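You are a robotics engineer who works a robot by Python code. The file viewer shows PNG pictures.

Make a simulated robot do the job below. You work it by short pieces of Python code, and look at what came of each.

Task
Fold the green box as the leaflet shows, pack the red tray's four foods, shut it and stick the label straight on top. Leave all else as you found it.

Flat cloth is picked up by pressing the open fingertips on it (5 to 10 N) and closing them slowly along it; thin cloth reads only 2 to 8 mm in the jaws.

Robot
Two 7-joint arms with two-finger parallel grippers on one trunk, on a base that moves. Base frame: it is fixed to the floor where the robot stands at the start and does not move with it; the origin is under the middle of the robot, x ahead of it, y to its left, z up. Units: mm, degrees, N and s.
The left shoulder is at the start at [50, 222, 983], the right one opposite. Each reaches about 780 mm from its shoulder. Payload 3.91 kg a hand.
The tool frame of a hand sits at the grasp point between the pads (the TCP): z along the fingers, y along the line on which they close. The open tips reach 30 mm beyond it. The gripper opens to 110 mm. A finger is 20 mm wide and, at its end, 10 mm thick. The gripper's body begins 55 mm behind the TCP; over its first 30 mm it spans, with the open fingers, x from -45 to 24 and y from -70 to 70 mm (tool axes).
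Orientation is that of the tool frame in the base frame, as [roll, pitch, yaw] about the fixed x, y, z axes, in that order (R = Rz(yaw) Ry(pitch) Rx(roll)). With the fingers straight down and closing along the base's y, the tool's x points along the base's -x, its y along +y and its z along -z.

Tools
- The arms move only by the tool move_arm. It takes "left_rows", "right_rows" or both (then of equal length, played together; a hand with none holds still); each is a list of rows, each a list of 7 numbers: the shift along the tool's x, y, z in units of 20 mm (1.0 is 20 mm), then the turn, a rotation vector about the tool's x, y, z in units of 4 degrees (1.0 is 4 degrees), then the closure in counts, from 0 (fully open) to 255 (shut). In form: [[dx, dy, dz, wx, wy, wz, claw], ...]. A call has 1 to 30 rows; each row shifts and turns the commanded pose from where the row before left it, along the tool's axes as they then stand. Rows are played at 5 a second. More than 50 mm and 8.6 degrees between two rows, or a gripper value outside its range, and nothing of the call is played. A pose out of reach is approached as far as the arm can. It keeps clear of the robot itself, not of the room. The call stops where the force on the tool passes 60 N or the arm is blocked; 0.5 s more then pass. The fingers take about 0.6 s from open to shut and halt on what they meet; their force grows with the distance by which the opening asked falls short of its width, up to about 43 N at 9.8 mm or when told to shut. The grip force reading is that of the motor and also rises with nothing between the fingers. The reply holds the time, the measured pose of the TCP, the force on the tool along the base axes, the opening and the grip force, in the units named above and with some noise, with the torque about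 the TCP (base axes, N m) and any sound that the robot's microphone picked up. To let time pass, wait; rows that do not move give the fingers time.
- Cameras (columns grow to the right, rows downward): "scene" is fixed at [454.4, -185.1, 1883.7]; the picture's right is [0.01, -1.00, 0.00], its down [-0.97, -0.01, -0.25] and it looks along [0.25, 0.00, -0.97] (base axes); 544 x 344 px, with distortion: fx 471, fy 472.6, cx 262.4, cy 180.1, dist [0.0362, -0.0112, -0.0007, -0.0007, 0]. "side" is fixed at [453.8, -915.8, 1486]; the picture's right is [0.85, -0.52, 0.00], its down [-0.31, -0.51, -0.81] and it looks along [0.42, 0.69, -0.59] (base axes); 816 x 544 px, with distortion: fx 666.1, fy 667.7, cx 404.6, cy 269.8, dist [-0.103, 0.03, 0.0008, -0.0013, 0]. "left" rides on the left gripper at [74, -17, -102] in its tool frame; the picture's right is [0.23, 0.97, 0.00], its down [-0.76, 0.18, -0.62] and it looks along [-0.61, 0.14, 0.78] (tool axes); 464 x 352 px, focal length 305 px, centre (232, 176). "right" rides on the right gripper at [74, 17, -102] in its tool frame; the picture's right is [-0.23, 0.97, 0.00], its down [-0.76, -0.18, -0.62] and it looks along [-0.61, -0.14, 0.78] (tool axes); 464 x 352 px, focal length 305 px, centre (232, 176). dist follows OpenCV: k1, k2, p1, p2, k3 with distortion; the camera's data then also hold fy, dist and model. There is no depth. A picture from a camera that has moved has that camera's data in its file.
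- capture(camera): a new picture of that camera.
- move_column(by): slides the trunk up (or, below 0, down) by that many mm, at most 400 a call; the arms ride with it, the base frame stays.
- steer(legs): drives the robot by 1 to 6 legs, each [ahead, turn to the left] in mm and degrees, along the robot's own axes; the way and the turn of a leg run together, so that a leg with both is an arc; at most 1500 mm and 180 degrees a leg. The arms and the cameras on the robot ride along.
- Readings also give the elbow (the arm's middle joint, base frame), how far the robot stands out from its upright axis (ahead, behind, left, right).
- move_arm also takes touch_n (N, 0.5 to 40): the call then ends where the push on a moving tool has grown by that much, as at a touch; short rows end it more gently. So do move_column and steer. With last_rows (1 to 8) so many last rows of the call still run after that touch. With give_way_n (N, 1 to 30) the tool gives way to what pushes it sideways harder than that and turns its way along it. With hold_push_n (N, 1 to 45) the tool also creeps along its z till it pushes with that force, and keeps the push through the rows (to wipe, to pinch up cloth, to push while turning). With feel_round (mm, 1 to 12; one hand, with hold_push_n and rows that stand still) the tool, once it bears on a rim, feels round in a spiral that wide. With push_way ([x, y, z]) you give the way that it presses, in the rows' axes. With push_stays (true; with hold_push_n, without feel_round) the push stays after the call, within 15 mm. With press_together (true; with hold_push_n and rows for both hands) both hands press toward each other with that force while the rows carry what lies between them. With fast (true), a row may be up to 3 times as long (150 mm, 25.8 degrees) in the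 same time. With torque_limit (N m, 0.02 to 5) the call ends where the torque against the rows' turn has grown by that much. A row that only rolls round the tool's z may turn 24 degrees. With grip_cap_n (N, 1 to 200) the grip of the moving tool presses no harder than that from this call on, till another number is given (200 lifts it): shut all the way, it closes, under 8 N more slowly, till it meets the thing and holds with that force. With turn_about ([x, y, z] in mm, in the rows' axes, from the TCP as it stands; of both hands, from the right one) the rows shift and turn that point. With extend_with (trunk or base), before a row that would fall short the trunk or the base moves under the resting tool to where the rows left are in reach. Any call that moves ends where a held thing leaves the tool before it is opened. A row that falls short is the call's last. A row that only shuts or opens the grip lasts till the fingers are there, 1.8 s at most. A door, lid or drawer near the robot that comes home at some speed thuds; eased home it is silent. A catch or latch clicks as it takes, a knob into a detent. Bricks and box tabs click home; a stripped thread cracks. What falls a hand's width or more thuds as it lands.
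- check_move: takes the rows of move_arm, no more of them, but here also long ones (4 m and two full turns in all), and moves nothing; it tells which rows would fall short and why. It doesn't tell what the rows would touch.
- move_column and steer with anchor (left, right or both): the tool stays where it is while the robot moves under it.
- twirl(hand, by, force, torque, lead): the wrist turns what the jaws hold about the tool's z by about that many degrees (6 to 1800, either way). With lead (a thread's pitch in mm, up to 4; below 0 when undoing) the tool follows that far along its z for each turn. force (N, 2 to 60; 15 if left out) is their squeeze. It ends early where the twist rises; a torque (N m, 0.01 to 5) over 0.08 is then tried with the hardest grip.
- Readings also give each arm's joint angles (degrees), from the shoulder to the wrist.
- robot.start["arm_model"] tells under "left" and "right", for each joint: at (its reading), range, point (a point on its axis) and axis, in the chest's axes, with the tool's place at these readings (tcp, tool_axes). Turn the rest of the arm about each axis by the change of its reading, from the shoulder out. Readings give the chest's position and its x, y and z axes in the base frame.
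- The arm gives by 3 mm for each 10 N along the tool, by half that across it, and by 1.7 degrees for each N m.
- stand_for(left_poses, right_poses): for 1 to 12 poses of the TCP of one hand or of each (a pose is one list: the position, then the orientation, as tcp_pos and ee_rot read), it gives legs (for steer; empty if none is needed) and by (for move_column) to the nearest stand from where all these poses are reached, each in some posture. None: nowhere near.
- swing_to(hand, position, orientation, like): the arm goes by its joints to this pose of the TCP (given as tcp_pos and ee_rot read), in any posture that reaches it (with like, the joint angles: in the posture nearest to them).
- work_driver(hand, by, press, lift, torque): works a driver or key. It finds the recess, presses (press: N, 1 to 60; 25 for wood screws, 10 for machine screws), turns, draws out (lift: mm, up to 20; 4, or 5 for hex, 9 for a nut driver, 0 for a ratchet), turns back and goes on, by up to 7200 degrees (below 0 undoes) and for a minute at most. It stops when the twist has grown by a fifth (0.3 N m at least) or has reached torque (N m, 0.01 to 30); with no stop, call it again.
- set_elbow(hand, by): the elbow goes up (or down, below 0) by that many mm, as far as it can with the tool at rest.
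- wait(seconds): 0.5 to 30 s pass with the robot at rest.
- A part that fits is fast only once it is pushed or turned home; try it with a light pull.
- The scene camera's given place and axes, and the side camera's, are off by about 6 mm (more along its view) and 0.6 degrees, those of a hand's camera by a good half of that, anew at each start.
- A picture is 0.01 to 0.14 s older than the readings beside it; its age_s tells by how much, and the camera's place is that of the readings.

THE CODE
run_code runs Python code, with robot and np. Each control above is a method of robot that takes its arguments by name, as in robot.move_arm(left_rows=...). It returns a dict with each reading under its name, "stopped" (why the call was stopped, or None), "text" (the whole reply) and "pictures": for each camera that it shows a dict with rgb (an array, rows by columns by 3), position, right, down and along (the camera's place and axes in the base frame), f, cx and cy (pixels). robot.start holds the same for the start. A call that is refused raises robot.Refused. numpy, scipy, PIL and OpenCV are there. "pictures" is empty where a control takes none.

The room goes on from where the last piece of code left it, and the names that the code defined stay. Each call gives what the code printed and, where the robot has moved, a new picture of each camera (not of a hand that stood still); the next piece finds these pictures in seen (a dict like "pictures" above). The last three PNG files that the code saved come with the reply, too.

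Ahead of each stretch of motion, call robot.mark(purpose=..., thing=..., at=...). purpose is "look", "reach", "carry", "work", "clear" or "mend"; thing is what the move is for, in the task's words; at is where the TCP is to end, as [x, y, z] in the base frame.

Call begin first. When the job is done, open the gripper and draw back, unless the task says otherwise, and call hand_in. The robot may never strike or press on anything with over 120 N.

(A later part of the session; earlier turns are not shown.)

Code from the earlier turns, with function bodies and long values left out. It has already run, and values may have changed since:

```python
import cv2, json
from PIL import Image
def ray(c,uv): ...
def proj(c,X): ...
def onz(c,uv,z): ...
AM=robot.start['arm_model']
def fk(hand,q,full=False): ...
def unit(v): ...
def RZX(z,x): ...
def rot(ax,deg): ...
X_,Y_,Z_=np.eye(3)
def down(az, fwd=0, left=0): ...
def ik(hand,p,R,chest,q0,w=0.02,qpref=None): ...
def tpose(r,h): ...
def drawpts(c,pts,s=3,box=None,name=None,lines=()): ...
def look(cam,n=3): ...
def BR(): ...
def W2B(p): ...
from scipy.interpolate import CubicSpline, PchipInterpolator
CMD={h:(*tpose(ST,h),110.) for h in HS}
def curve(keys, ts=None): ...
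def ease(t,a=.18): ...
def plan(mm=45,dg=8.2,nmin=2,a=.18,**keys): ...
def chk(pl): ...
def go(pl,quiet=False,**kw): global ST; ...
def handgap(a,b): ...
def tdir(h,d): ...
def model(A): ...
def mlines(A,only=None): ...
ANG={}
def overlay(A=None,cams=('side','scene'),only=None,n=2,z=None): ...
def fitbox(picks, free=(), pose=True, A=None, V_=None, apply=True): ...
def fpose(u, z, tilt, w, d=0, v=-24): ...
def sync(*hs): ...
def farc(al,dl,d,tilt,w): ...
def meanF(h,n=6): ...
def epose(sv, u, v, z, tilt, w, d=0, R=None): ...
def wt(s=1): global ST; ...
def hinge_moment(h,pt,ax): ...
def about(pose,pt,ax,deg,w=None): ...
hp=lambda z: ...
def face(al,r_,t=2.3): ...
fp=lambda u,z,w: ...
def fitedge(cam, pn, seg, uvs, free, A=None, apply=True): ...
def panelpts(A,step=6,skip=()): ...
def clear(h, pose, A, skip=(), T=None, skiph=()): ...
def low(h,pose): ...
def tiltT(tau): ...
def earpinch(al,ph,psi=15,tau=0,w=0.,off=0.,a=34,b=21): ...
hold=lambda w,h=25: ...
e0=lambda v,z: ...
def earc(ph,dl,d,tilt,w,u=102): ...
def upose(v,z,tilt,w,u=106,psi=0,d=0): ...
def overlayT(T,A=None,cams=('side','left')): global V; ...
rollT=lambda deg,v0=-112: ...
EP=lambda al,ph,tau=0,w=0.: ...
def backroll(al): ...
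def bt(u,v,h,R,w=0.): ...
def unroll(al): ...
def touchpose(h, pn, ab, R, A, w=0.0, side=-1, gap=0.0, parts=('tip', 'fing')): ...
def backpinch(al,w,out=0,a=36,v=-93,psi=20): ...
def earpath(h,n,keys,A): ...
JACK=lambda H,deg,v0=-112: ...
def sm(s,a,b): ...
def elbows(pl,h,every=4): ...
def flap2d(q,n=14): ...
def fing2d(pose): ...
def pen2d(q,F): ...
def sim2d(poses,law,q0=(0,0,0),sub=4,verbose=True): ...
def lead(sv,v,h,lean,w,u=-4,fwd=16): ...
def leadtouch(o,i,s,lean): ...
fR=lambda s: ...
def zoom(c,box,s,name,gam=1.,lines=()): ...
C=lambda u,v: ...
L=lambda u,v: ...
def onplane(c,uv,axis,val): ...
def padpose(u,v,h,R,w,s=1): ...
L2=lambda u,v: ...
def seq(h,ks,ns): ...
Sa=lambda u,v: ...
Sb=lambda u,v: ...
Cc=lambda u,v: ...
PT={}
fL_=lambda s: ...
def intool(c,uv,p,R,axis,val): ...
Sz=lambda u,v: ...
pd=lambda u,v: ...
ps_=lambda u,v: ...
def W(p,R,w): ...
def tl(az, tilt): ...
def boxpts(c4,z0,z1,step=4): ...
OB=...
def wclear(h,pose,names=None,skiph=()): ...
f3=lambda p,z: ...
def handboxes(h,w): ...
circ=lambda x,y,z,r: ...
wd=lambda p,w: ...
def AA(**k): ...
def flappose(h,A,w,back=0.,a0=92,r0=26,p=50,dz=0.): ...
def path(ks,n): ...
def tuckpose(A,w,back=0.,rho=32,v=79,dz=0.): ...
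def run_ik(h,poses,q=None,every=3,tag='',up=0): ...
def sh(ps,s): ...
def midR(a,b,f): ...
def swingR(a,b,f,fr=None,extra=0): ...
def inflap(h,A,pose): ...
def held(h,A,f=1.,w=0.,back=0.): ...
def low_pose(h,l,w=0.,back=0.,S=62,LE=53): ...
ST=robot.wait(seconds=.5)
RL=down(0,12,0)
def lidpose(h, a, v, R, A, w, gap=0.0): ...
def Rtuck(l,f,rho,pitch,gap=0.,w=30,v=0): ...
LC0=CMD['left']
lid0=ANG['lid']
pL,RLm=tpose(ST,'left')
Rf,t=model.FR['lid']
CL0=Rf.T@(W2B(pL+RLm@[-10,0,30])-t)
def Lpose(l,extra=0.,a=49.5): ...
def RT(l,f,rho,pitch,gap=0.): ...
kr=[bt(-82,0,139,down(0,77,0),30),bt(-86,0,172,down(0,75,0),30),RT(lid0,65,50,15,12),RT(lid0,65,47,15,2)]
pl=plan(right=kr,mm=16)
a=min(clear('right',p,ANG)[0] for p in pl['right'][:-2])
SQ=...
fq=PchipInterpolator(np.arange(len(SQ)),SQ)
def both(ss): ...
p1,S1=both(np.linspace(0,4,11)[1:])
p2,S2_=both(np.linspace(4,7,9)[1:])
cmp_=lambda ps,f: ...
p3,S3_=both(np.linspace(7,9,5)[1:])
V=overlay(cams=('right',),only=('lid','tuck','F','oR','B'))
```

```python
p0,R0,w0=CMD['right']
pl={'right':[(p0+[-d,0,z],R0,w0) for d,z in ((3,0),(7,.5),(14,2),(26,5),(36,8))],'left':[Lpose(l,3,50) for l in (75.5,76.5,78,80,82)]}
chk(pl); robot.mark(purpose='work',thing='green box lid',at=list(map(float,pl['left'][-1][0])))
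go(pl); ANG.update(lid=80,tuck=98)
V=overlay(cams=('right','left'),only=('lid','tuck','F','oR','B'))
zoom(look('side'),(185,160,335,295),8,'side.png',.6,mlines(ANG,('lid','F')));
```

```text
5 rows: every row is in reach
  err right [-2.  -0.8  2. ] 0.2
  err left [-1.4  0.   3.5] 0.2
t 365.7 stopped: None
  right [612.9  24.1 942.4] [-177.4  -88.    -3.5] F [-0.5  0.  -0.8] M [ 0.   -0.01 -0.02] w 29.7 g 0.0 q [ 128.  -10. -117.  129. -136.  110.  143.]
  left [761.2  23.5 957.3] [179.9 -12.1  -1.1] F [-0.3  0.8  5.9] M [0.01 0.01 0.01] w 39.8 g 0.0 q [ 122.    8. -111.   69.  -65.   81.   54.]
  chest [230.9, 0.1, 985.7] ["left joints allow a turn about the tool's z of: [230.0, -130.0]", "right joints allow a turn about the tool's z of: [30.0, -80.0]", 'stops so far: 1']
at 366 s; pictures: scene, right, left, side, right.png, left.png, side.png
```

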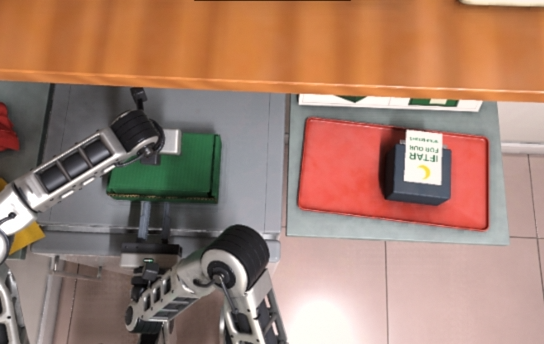

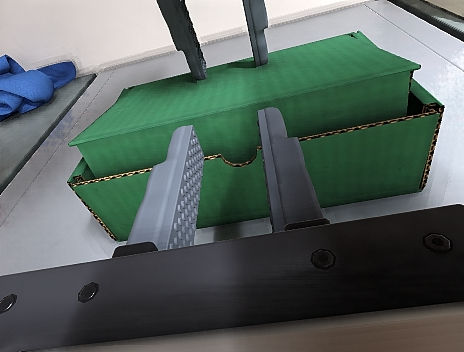

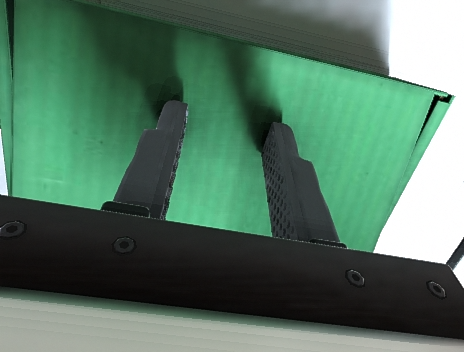

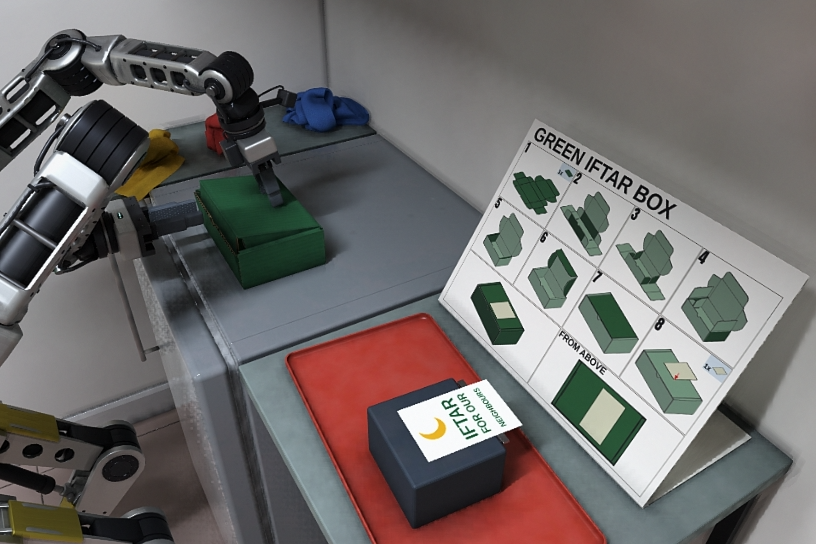

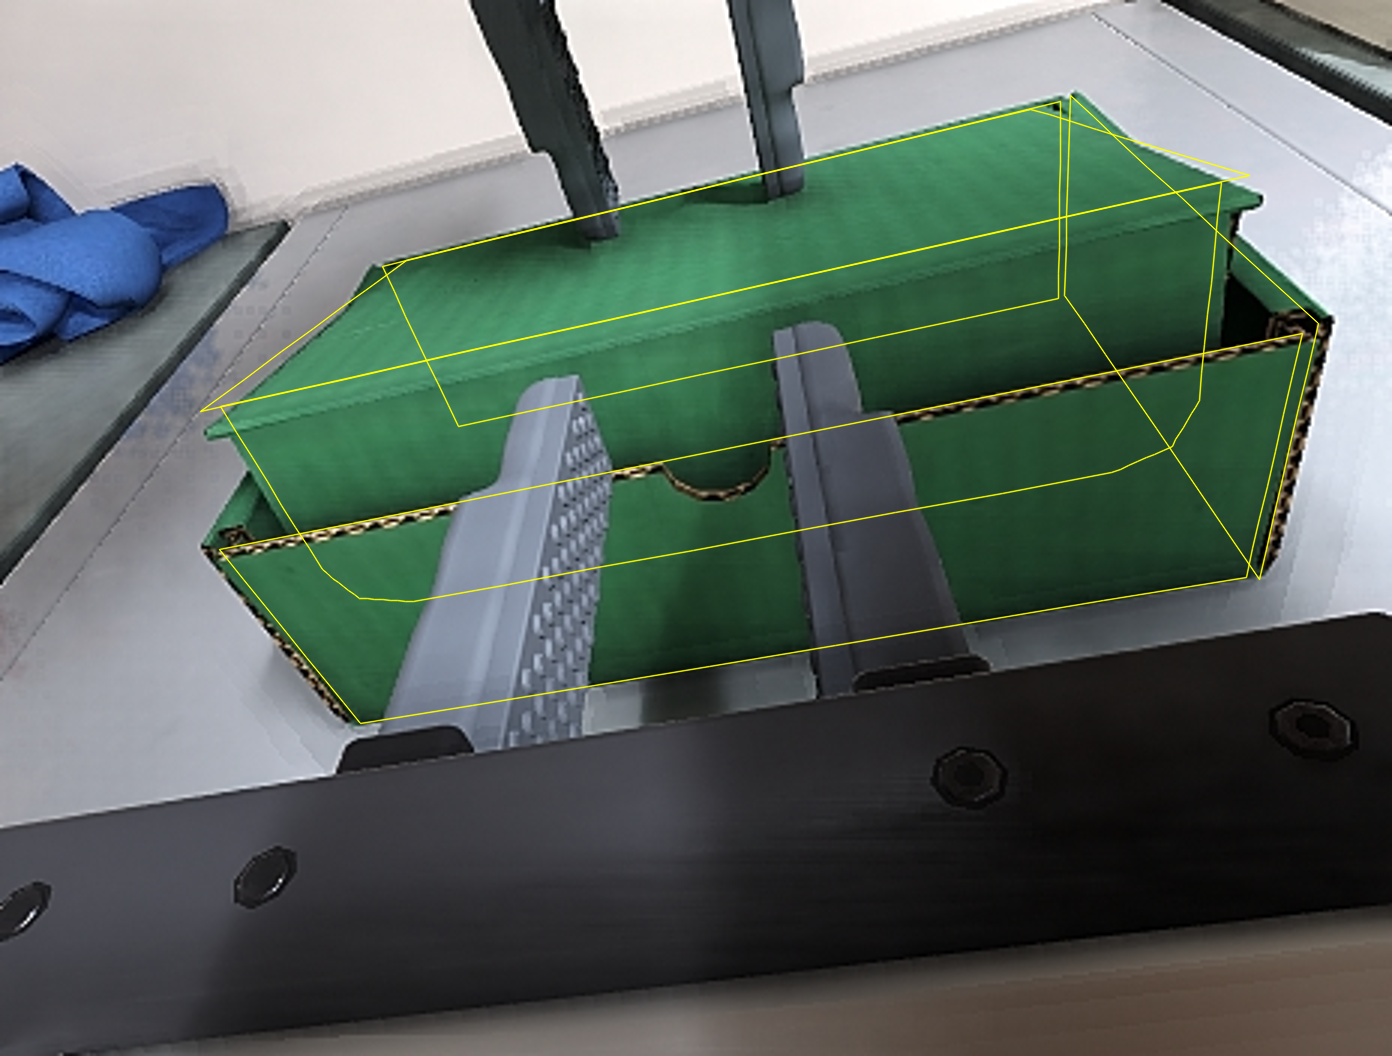

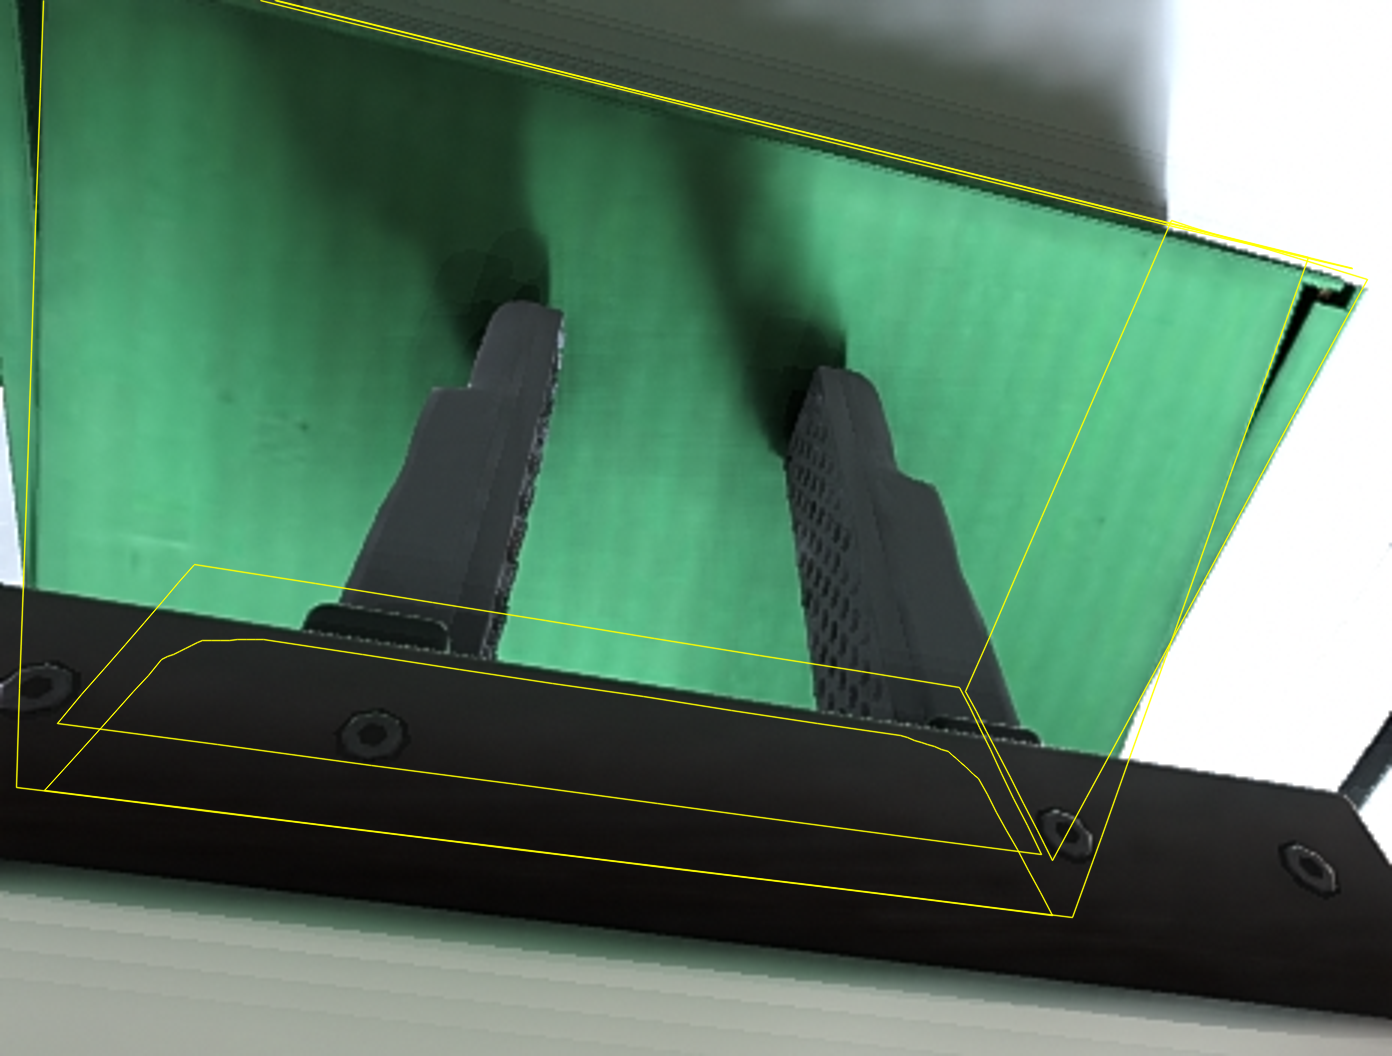

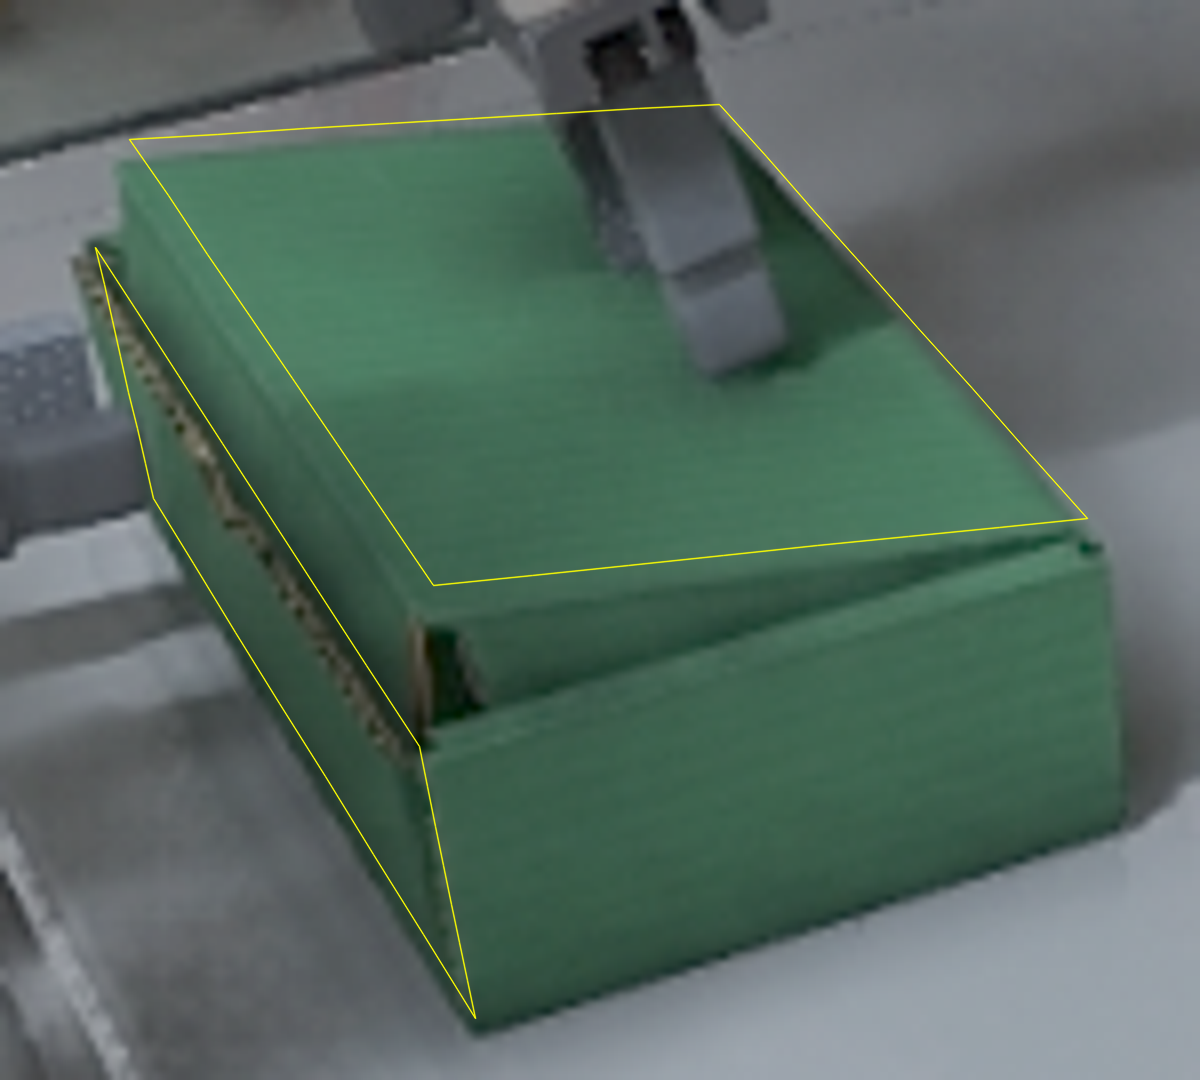

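```python
pl={'left':[Lpose(l,3,50) for l in (84,86,88,90,92,93.5)]}
go(pl,touch_n=9); ANG.update(lid=92,tuck=88)
V=overlay(cams=('right',),only=('lid','F','oR','B'))
zoom(look('side'),(185,160,335,295),8,'side.png',.6);
```

```text
err left [-2.   0.   4.2] 0.2
t 367.2 stopped: None
  left [760.4  23.5 947.9] [180.  -12.   -1.2] F [-3.5  1.7  6. ] M [0.06 0.12 0.02] w 39.8 g 0.0 q [ 122.    9. -111.   70.  -65.   80.   54.]
  chest [230.7, 0.1, 985.7] ["left joints allow a turn about the tool's z of: [230.0, -130.0]", 'stops so far: 1']
at 367 s; pictures: scene, left, side, right.png, side.png
```

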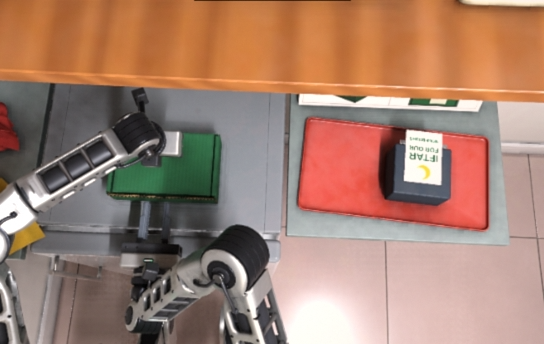

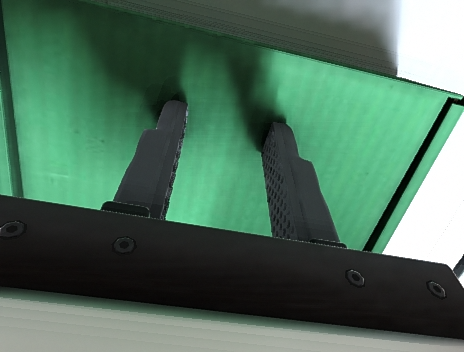

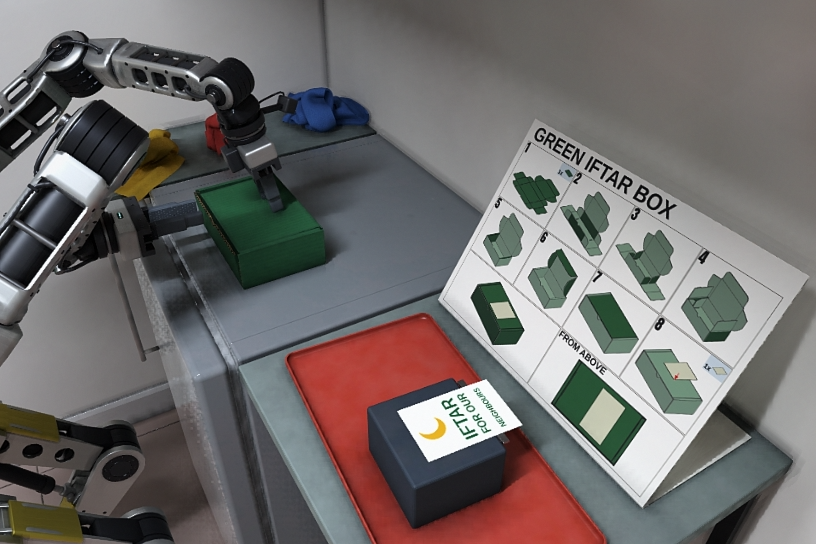

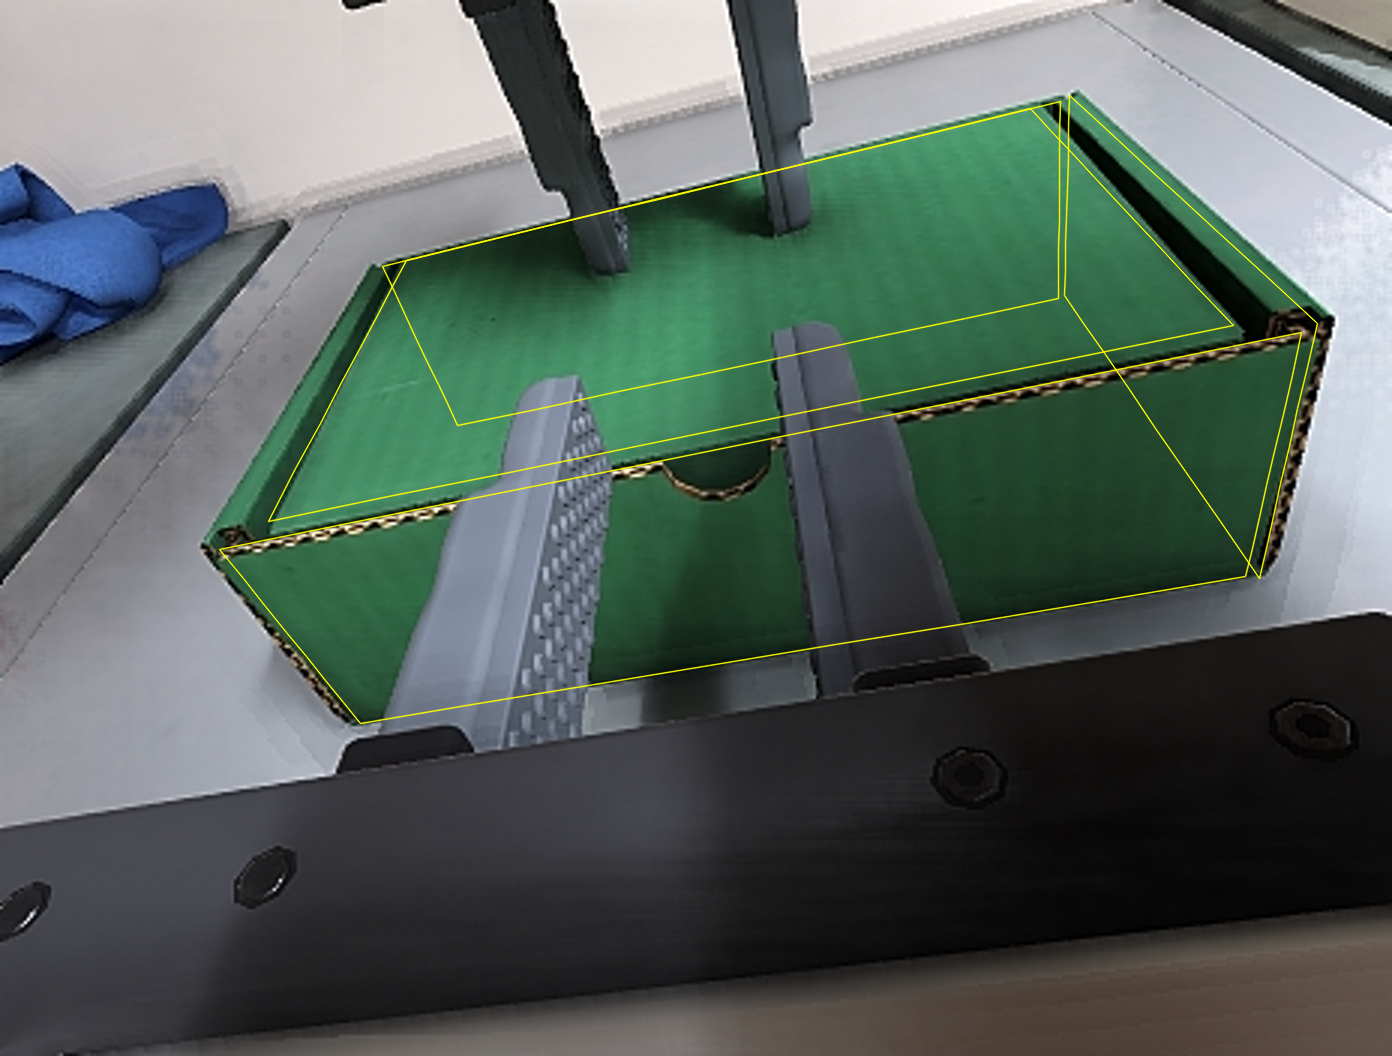

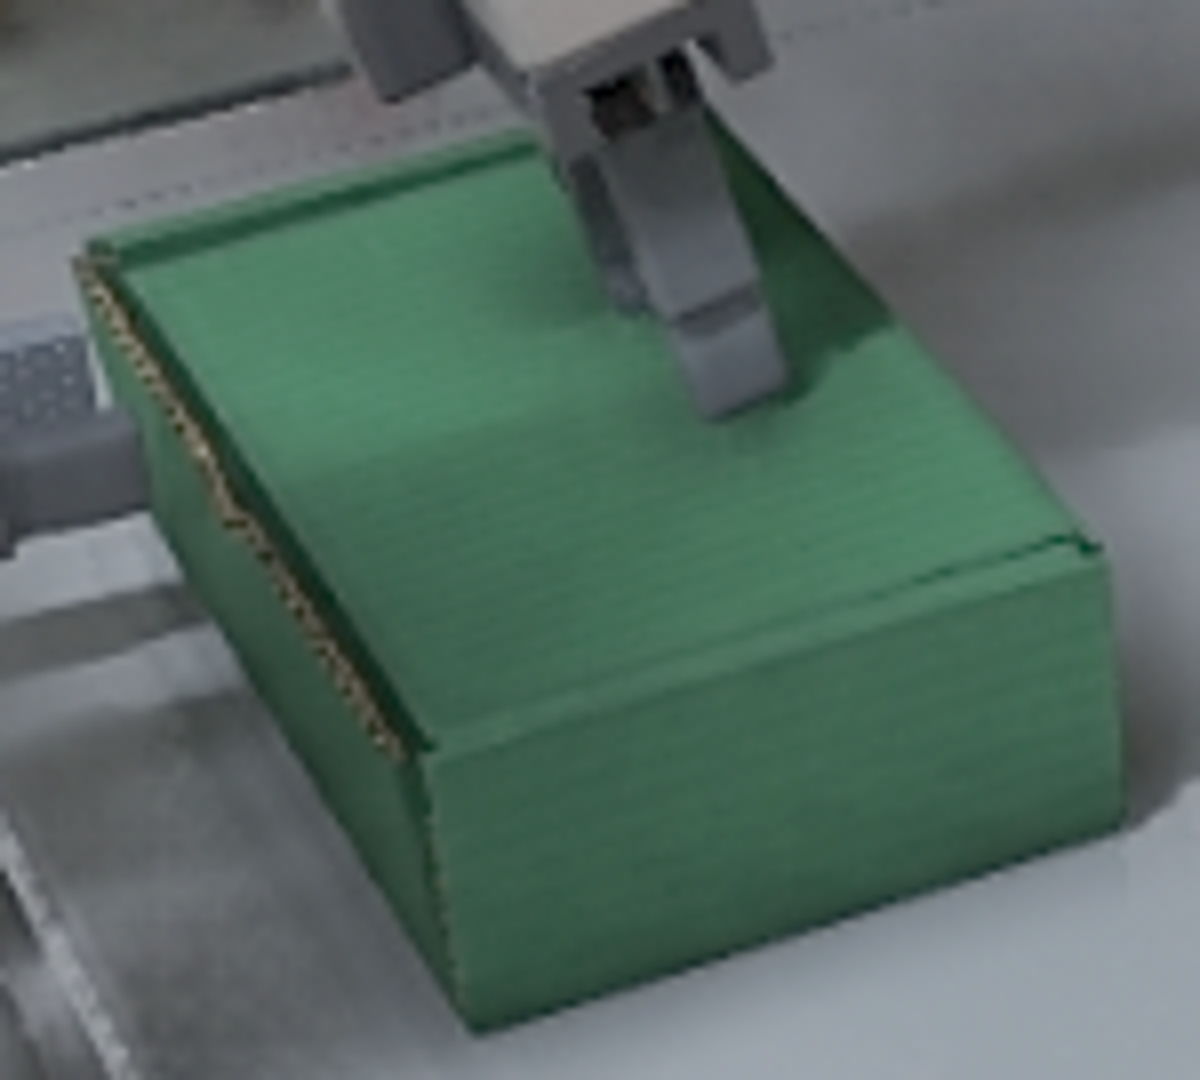

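```python
D4=look('side',8); S4=look('scene',6)
BLs=onz(D4,(439,300),851); BRs=onz(D4,(643.5,507),851); print('leaflet foot',BLs.round(),BRs.round(),onz(S4,(298.5,105),851).round(),onz(S4,(479,111),851).round())
ex=unit(BRs-BLs); 
def onvp(c,uv,p0,n): d=ray(c,uv); o=np.array(c['position']); return o+d*((p0-o)@n)/(d@n)
TL=onvp(D4,(535.5,119),BLs,ex); TR=onvp(D4,(809,277),BRs,ex); print(TL.round(),TR.round())
ey=unit((TL-BLs)+(TR-BRs)); nL=unit(np.cross(ex,ey)); print('lean',np.degrees(np.arccos(ey[2])))
OB['leaf']=np.array([BLs+ex*a+ey*b for a in np.arange(0,np.linalg.norm(BRs-BLs),6) for b in np.arange(0,np.linalg.norm(TL-BLs),6)]); OB.pop('cup',None)
Wd=np.linalg.norm(BRs-BLs); Hh=np.linalg.norm(TL-BLs); s=3
G=np.array([[BLs+ex*a+ey*b for a in np.arange(0,Wd,1/s)] for b in np.arange(Hh,0,-1/s)])
uv=proj(D4,G.reshape(-1,3)).reshape(*G.shape[:2],2).astype(np.float32)-.5
im=cv2.remap(D4['rgb'],uv[...,0],uv[...,1],cv2.INTER_CUBIC); Image.fromarray(im).save('leaf.png'); print(im.shape)
def labR(az,pitch,camfar=True,roll=0):
    z=np.array([np.cos(np.radians(az))*np.cos(np.radians(pitch)),np.sin(np.radians(az))*np.cos(np.radians(pitch)),-np.sin(np.radians(pitch))])
    x=unit(np.cross(Z_,z))*(1 if camfar else -1)
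    return RZX(z,x)@rot(Z_,roll)
for cf in (True,False):
    Rg=labR(-96,3,cf); gp=W([813,-515,929],Rg,26); pre=W([818,-455,932],Rg,26)
    ks=[CMD['right'],W([690,-120,1010],swingR(CMD['right'][1],Rg,.3),30),W([780,-350,985],swingR(CMD['right'][1],Rg,.75),30),pre,gp]
    q=run_ik('right',path(ks,24),every=8,tag=str(cf)); print(wclear('right',gp),low('right',gp))
    ks=[gp,W([810,-500,990],Rg,0),W([800,-330,1010],labR(-20,3,cf),0),W([740,-130,1000],labR(50,3,cf),0),W([690,-15,942],labR(89,3,cf),0)]
    run_ik('right',path(ks,30),q,every=8,tag='carry')
```

```text
leaflet foot [ 908. -267.  851.] [ 900. -687.  851.] [ 905. -269.  851.] [ 899. -693.  851.]
[1058. -270. 1111.] [1051. -690. 1110.]
lean 30.114759693801368
(900, 1261, 3)
True right 0 el [ 509. -164. 1169.] wr [432.  25. 964.] [ 131.   -8. -116.  129. -132.  110.  138.] 0.0
True right 8 el [ 480. -250. 1206.] wr [ 539.  -36. 1021.] [ 140.    8. -130.  122. -118.  108.  101.] 0.0
True right 16 el [ 523. -294. 1145.] wr [ 723. -148.  997.] [ 127.   16. -146.   88. -118.  107.   58.] 0.0
True right 23 el [ 562. -312. 1030.] wr [ 836. -297.  941.] [ 102.   20. -146.   41. -123.  100.   22.] 0.0
[(11.5, 'lip', 'fing'), (12.0, 'label', 'tip'), (18.3, 'disp', 'fing'), (24.7, 'leaf', 'cam')] (22.6, 'wide')
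carry right 0 el [ 556. -312. 1057.] wr [ 834. -288.  985.] [ 108.   20. -146.   44. -123.  102.   19.] 0.0
carry right 8 el [ 470. -386. 1149.] wr [ 675. -229. 1020.] [ 135.   35. -146.  103. -143.   92.   29.] 0.0
carry right 13 el [ 404. -453. 1128.] wr [ 588. -254. 1028.] [ 144.   53. -146.  124. -163.   68.   22.] 5.4
carry right 14 el [ 396. -468. 1110.] wr [ 579. -258. 1034.] [ 142.   58. -141.  125. -163.   63.   16.] 10.3
carry right 15 el [ 405. -489.  936.] wr [ 571. -272. 1031.] [  63.   66.  -49.  127. -163.   64.  -24.] 8.7
carry right 16 el [ 405. -476.  891.] wr [ 566. -275. 1020.] [  46.   61.  -31.  128. -163.   59.  -34.] 0.1
carry right 24 el [ 412. -477.  903.] wr [ 609. -294. 1008.] [  52.   61.  -40.  118.  -78.   26. -109.] 0.0
carry right 29 el [ 475. -392.  835.] wr [ 686. -235.  954.] [  48.   37.  -37.  100.  -55.   55. -145.] 0.0
False right 0 el [ 516. -168. 1161.] wr [432.  25. 963.] [ 128.   -7. -116.  128. -134.  112.  145.] 0.0
False right 8 el [ 499. -273. 1182.] wr [ 539.  -36. 1022.] [ 134.   13. -124.  122. -123.  114.  168.] 0.0
False right 9 el [ 501. -284. 1178.] wr [ 559.  -48. 1022.] [ 133.   15. -126.  119. -124.  114.  171.] 1.8
False right 10 el [ 503. -301. 1168.] wr [ 583.  -62. 1026.] [ 132.   18. -127.  116. -126.  114.  171.] 9.2
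False right 11 el [ 506. -316. 1157.] wr [ 607.  -79. 1028.] [ 130.   22. -127.  112. -128.  114.  171.] 16.5
False right 12 el [ 509. -330. 1144.] wr [ 632.  -96. 1030.] [ 127.   24. -126.  108. -131.  114.  171.] 23.3
False right 13 el [ 513. -343. 1129.] wr [ 657. -114. 1029.] [ 124.   27. -125.  104. -134.  114.  171.] 29.5
False right 14 el [ 517. -353. 1113.] wr [ 681. -132. 1027.] [ 121.   29. -123.   99. -137.  114.  171.] 34.7
False right 15 el [ 521. -361. 1095.] wr [ 704. -150. 1023.] [ 117.   31. -120.   93. -142.  114.  171.] 38.7
False right 16 el [ 527. -367. 1073.] wr [ 727. -167. 1015.] [ 112.   32. -116.   87. -147.  114.  171.] 41.8
False right 17 el [ 537. -364. 1039.] wr [ 759. -183. 1001.] [ 103.   32. -109.   78. -157.  114.  171.] 46.8
False right 18 el [ 558. -329. 1010.] wr [ 810. -190.  987.] [  96.   25. -102.   58. -163.  114.  171.] 48.5
False right 19 el [ 574. -275.  995.] wr [ 851. -194.  978.] [  92.   14. -101.   35. -163.  114.  171.] 47.4
False right 20 el [ 578. -205.  974.] wr [ 867. -212.  967.] [  88.    0. -102.    3. -163.  101.  171.] 45.2
False right 21 el [ 579. -217.  973.] wr [ 867. -235.  966.] [  88.    3. -101.    3. -163.   99.  171.] 48.3
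False right 22 el [ 579. -232.  973.] wr [ 865. -265.  965.] [  88.    6. -101.    3. -163.   97.  171.] 48.2
False right 23 el [ 577. -251.  973.] wr [ 861. -303.  965.] [  88.    9. -100.    3. -163.   93.  171.] 47.3
[(11.5, 'lip', 'fing'), (12.0, 'label', 'tip'), (18.3, 'disp', 'fing'), (50.4, 'leaf', 'wrist')] (22.6, 'wide')
carry right 0 el [ 578. -246.  992.] wr [ 863. -293. 1003.] [  92.    8. -102.    3. -163.   95.  171.] 36.7
carry right 1 el [ 578. -241. 1000.] wr [ 863. -283. 1018.] [  93.    7. -103.    3. -163.   96.  171.] 33.7
carry right 2 el [ 578. -236. 1001.] wr [ 864. -273. 1022.] [  94.    6. -103.    3. -163.   97.  171.] 37.6
carry right 3 el [ 578. -230. 1003.] wr [ 865. -261. 1026.] [  94.    5. -102.    3. -163.   96.  171.] 46.2
carry right 4 el [ 578. -223. 1005.] wr [ 865. -248. 1029.] [  95.    4. -102.    3. -163.   95.  171.] 59.6
carry right 5 el [ 578. -216. 1008.] wr [ 865. -234. 1033.] [  95.    3. -101.    3. -163.   94.  171.] 77.0
carry right 6 el [ 578. -209. 1010.] wr [ 865. -219. 1037.] [  95.    1. -101.    3. -163.   92.  171.] 97.6
carry right 7 el [ 577. -201. 1012.] wr [ 864. -204. 1041.] [  96.   -0. -100.    3. -163.   89.  171.] 120.0
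carry right 8 el [ 576. -193. 1013.] wr [ 863. -189. 1044.] [  96.   -2.  -99.    3. -163.   86.  171.] 143.3
carry right 9 el [ 575. -186. 1018.] wr [ 861. -174. 1052.] [  97.   -3.  -98.    3. -162.   84.  169.] 166.1
carry right 10 el [ 573. -179. 1026.] wr [ 858. -162. 1068.] [  98.   -4.  -97.    3. -159.   81.  165.] 187.4
carry right 11 el [ 571. -174. 1038.] wr [ 854. -152. 1090.] [ 100.   -5.  -94.    3. -156.   79.  160.] 206.1
carry right 12 el [ 567. -173. 1055.] wr [ 847. -150. 1122.] [ 104.   -6.  -90.    3. -151.   78.  150.] 221.6
carry right 13 el [ 561. -181. 1079.] wr [ 836. -165. 1166.] [ 108.   -4.  -83.    3. -144.   77.  136.] 233.9
carry right 14 el [ 551. -221. 1112.] wr [ 815. -243. 1226.] [ 114.    3.  -68.    3. -130.   77.  107.] 243.8
carry right 15 el [ 541. -297. 1111.] wr [ 795. -386. 1215.] [ 113.   17.  -47.    3. -111.   78.   65.] 247.1
carry right 16 el [ 540. -334. 1081.] wr [ 793. -454. 1152.] [ 107.   24.  -31.    3. -100.   81.   39.] 243.7
carry right 17 el [ 543. -343. 1061.] wr [ 798. -468. 1110.] [102.  25. -21.   3. -95.  85.  26.] 237.3
carry right 18 el [ 546. -342. 1048.] wr [ 805. -464. 1085.] [ 99.  25. -14.   3. -95.  88.  19.] 229.7
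carry right 19 el [ 550. -338. 1040.] wr [ 813. -453. 1069.] [ 97.  23.  -8.   3. -96.  92.  15.] 221.5
carry right 20 el [ 554. -332. 1034.] wr [ 821. -439. 1057.] [ 96.  22.  -2.   3. -99.  95.  13.] 213.2
carry right 21 el [ 558. -324. 1030.] wr [ 829. -421. 1048.] [  95.   20.    3.    3. -102.   98.   11.] 205.0
carry right 22 el [ 561. -315. 1026.] wr [ 837. -401. 1040.] [  94.   18.   10.    3. -107.  101.    9.] 197.1
carry right 23 el [ 565. -305. 1022.] wr [ 844. -379. 1034.] [  93.   15.   16.    3. -112.  103.    8.] 189.7
carry right 24 el [ 568. -295. 1017.] wr [ 850. -356. 1025.] [  93.   13.   23.    3. -118.  105.    7.] 182.3
carry right 25 el [ 572. -284. 1009.] wr [ 856. -331. 1011.] [  91.   10.   30.    3. -124.  108.    5.] 174.1
carry right 26 el [ 575. -271. 1000.] wr [ 861. -305.  994.] [  90.    7.   37.    3. -130.  110.    3.] 165.0
carry right 27 el [ 577. -258.  989.] wr [ 865. -277.  975.] [  88.    4.   43.    3. -136.  111.    1.] 155.0
carry right 28 el [ 578. -244.  979.] wr [ 866. -248.  956.] [  86.    1.   50.    3. -142.  113.   -2.] 144.0
carry right 29 el [ 579. -226.  972.] wr [ 865. -218.  938.] [  84.   -1.   29.    3. -121.  114.   -3.] 132.0
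at 367 s; pictures: leaf.png
```

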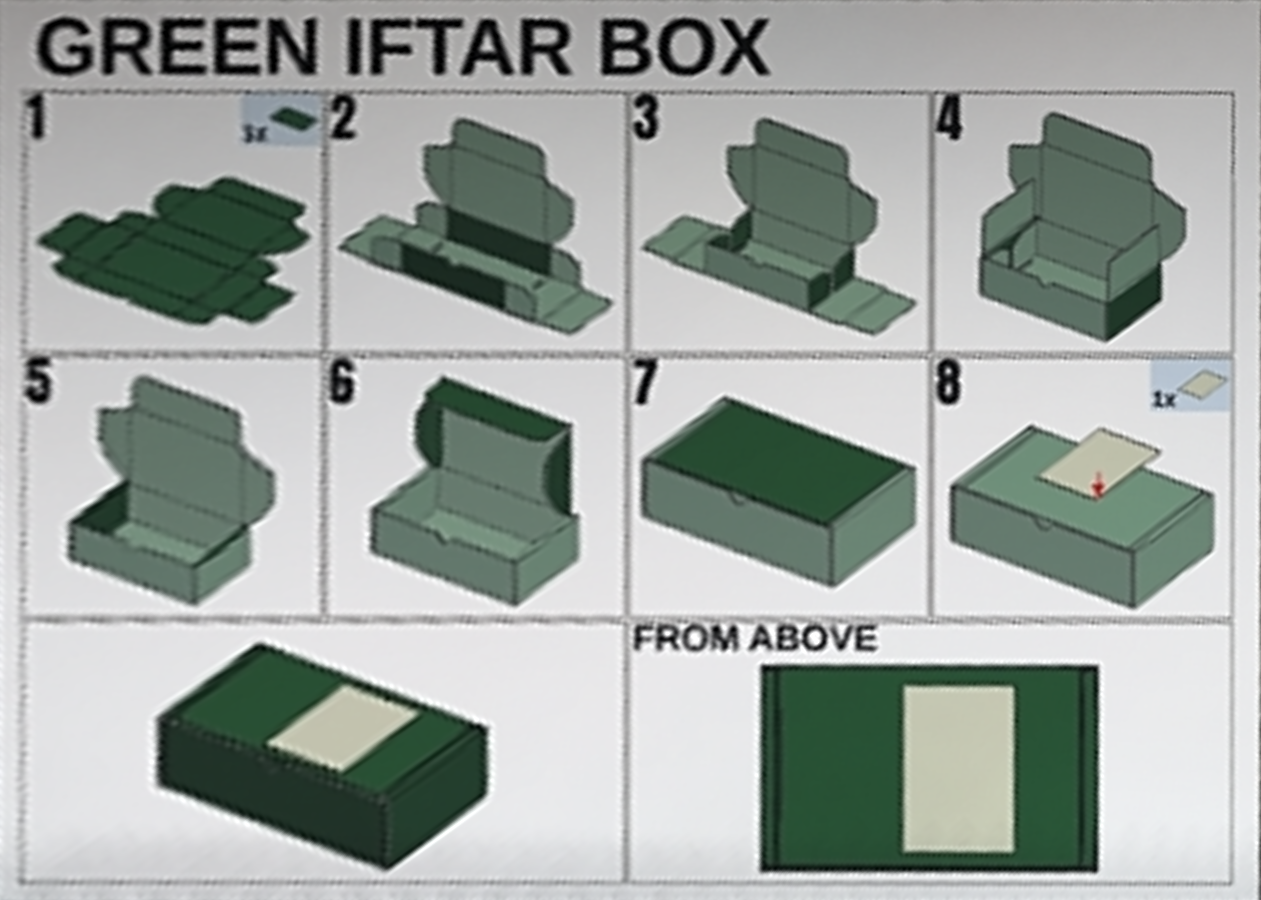

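```python
def sols(h,pose,n=160,seed=0):
    rs=np.random.RandomState(seed); rg=np.array(AM[h]['range']); ch=np.array(ST['chest position']); out=[]
    for _ in range(n):
        q0=np.array([rs.uniform(40,150),rs.uniform(0,70),rs.uniform(-146,-20),rs.uniform(30,120),rs.uniform(-160,160),rs.uniform(-110,110),rs.uniform(-170,170)])
        q,e=ik(h,pose[0],pose[1],ch,q0)
        if e<.5: out.append(np.r_[q,fk(h,q,True)[2][3]+ch])
    return np.array(out)
def showsols(S_):
    if not len(S_): print('  none'); return
    for sg in (1,-1):
        T_=S_[(S_[:,5]*sg>0)&(S_[:,9]>930)]; T_=T_[np.argsort(T_[:,9])]; last=-1e9
        for s in T_:
            if s[9]-last>35: print('  ',s[:7].round(),'elbow',s[7:].round()); last=s[9]
for cf in (True,False):
    print('camfar',cf,'dispenser'); showsols(sols('right',W([813,-515,929],labR(-96,3,cf),26),70))
    print('camfar',cf,'box'); showsols(sols('right',W([690,-15,940],labR(89,3,cf),0),70))
```

```text
camfar True dispenser
   [ 78.  27. -68.  41. 163. 108.  -1.] elbow [ 550. -339.  935.]
   [  90.   27. -104.   41. -163.  108.   11.] elbow [ 554. -342.  982.]
   [ 102.   20. -146.   41. -123.  100.   22.] elbow [ 562. -312. 1030.]
   [  89.   28.  -99.   41.   12. -109. -171.] elbow [ 553. -343.  976.]
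   [  98.   24. -128.   41.   39. -105. -162.] elbow [ 558. -329. 1011.]
camfar True box
   [  74.   50.  -75.  100.  -20.   41. -170.] elbow [ 481. -437.  933.]
   [  93.   50. -100.  100.    5.   40.  171.] elbow [ 486. -439.  992.]
   [ 107.   47. -119.  100.   25.   42.  156.] elbow [ 490. -428. 1038.]
   [ 117.   41. -134.  100.   41.   47.  145.] elbow [ 494. -409. 1079.]
   [ 76.  50. -77. 100. 163. -41.   8.] elbow [ 481. -438.  939.]
   [ 101.   49. -111.  100. -163.  -41.  -18.] elbow [ 488. -434. 1019.]
   [ 111.   45. -126.  100. -148.  -44.  -29.] elbow [ 492. -421. 1056.]
   [ 123.   35. -145.  100. -128.  -53.  -43.] elbow [ 497. -386. 1109.]
camfar False dispenser
   [  90.   27. -104.   41. -163.  108. -169.] elbow [ 554. -342.  982.]
   [ 102.   20. -146.   41. -123.  100. -158.] elbow [ 562. -312. 1030.]
   [  80.   27.  -74.   41.  -11. -109.    0.] elbow [ 551. -341.  943.]
   [  91.   27. -106.   41.   18. -108.   11.] elbow [ 554. -341.  984.]
   [ 102.   20. -146.   41.   57. -100.   22.] elbow [ 562. -312. 1030.]
camfar False box
   [ 75.  50. -76. 100. -18.  41.   9.] elbow [ 481. -437.  936.]
   [ 88.  51. -93. 100.  -1.  39.  -4.] elbow [ 484. -440.  976.]
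   [  99.   49. -109.  100.   14.   40.  -16.] elbow [ 488. -435. 1012.]
   [ 110.   46. -123.  100.   29.   43.  -27.] elbow [ 491. -424. 1050.]
   [ 124.   35. -145.  100.   52.   53.  -43.] elbow [ 497. -385. 1110.]
   [ 103.   48. -115.  100. -160.  -41.  160.] elbow [ 489. -432. 1027.]
   [ 115.   43. -131.  100. -143.  -46.  147.] elbow [ 493. -414. 1069.]
   [ 124.   35. -146.  100. -127.  -54.  137.] elbow [ 498. -384. 1112.]
at 367 s; pictures: none, as the robot has not moved
```

```python
Rg=labR(-96,3,True); R0=CMD['right'][1]
kr=[W([650,-20,985],swingR(R0,Rg,.1),30),W([705,-170,1015],swingR(R0,Rg,.38),30),W([785,-350,985],swingR(R0,Rg,.78),30),W([816,-425,945],Rg,30),W([819,-450,931],Rg,30)]
p0,RL_,w0=CMD['left']
kl=[(p0+[-1,0,22],RL_,40),bt(36,30,105,RL,40),bt(44,70,118,RL,40)]
pl=plan(right=kr,mm=40); n=len(pl['right']); f=curve([CMD['left']]+kl); pl['left']=[f(ease(min(1,(i+1)/12),.18)) for i in range(n)]
chk(pl); print(n,min(wclear('right',p)[0] for p in pl['right']),min(clear('right',p,ANG)[0] for p in pl['right']),min(handgap(a,b) for a,b in zip(pl['left'][::2],pl['right'][::2])),min(low('right',p) for p in pl['right']))
run_ik('right',pl['right'],every=4);
```

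```text
26 rows: every row is in reach
26 (21.5, 'leaf', 'cam') (23.8, 'F', 'tip') 63.85430503761596 (24.6, 'wide')
 right 0 el [ 513. -151. 1158.] wr [425.  28. 950.] [ 128.  -10. -117.  128. -136.  110.  143.] 0.0
 right 4 el [ 493. -192. 1193.] wr [ 439.   16. 1000.] [ 136.   -2. -114.  129. -125.  111.  128.] 0.0
 right 8 el [ 477. -246. 1209.] wr [ 507.  -24. 1027.] [ 141.    8. -124.  126. -119.  108.  107.] 0.0
 right 12 el [ 482. -269. 1200.] wr [ 593.  -69. 1024.] [ 140.   12. -137.  115. -117.  106.   88.] 0.0
 right 16 el [ 514. -277. 1164.] wr [ 696. -119. 1005.] [ 131.   13. -146.   94. -115.  106.   65.] 0.0
 right 20 el [ 557. -270. 1086.] wr [ 807. -172.  979.] [ 113.   11. -146.   59. -115.  110.   34.] 0.0
 right 24 el [ 571. -274. 1032.] wr [ 842. -228.  944.] [ 102.   12. -146.   41. -119.  106.   23.] 0.0
 right 25 el [ 571. -276. 1031.] wr [ 842. -232.  943.] [ 102.   12. -146.   41. -119.  105.   23.] 0.0
at 367 s; pictures: scene, side
```

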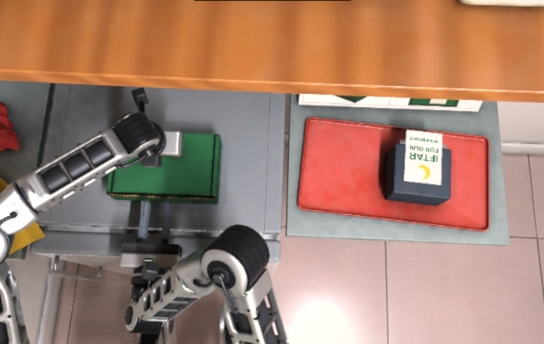

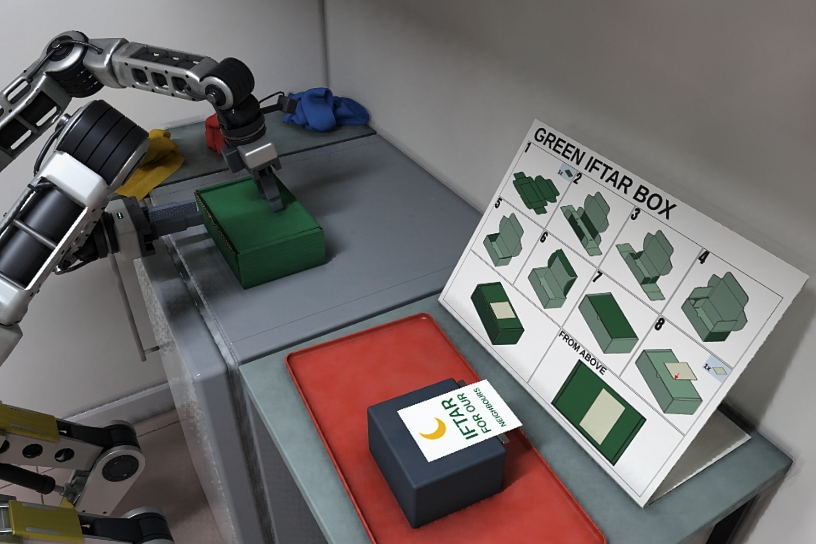

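```python
robot.mark(purpose='reach',thing='label',at=list(map(float,W([813,-515,929],Rg,26)[0])))
go(pl)
V=overlay(cams=('left',),only=('lid','F','oR','oL','B','sL','sR'))
zoom(look('side'),(185,160,335,295),8,'side.png',.6)
c=look('right'); V['right']=c
LAB=[PT['labNL'],PT['labFL'],PT['labFR'],PT['labNR'],PT['labNL']]
drawpts(c,[],3,None,'right.png',[LAB,[PT['lipL'],PT['lipR']],[PT['disp NL'],PT['disp FL'],PT['disp FR']]]);
```

```text
err right [-2.2  0.3  1. ] 0.2
  err left [-1.1 -0.1  0.1] 0.2
t 373.5 stopped: None
  right [ 819.9 -419.9  933.6] [93.1  0.2 -5.9] F [ 0.3 -0.4 -0.2] M [0.01 0.01 0.03] w 29.7 g 0.1 q [ 101.   16. -137.   44. -128.  109.   22.]
  left [ 774.7   92.5 1000. ] [179.9 -12.1  -1.1] F [-0.7  1.   0.2] M [-0.02 -0.02  0.02] w 39.8 g 0.0 q [ 125.   16. -110.   67.  -64.   87.   45.]
  chest [231.4, 0.2, 985.5] ["left joints allow a turn about the tool's z of: [220.0, -140.0]", "right joints allow a turn about the tool's z of: [160.0, -190.0]", 'stops so far: 1']
at 373 s; pictures: scene, right, left, side, left.png, side.png, right.png
```

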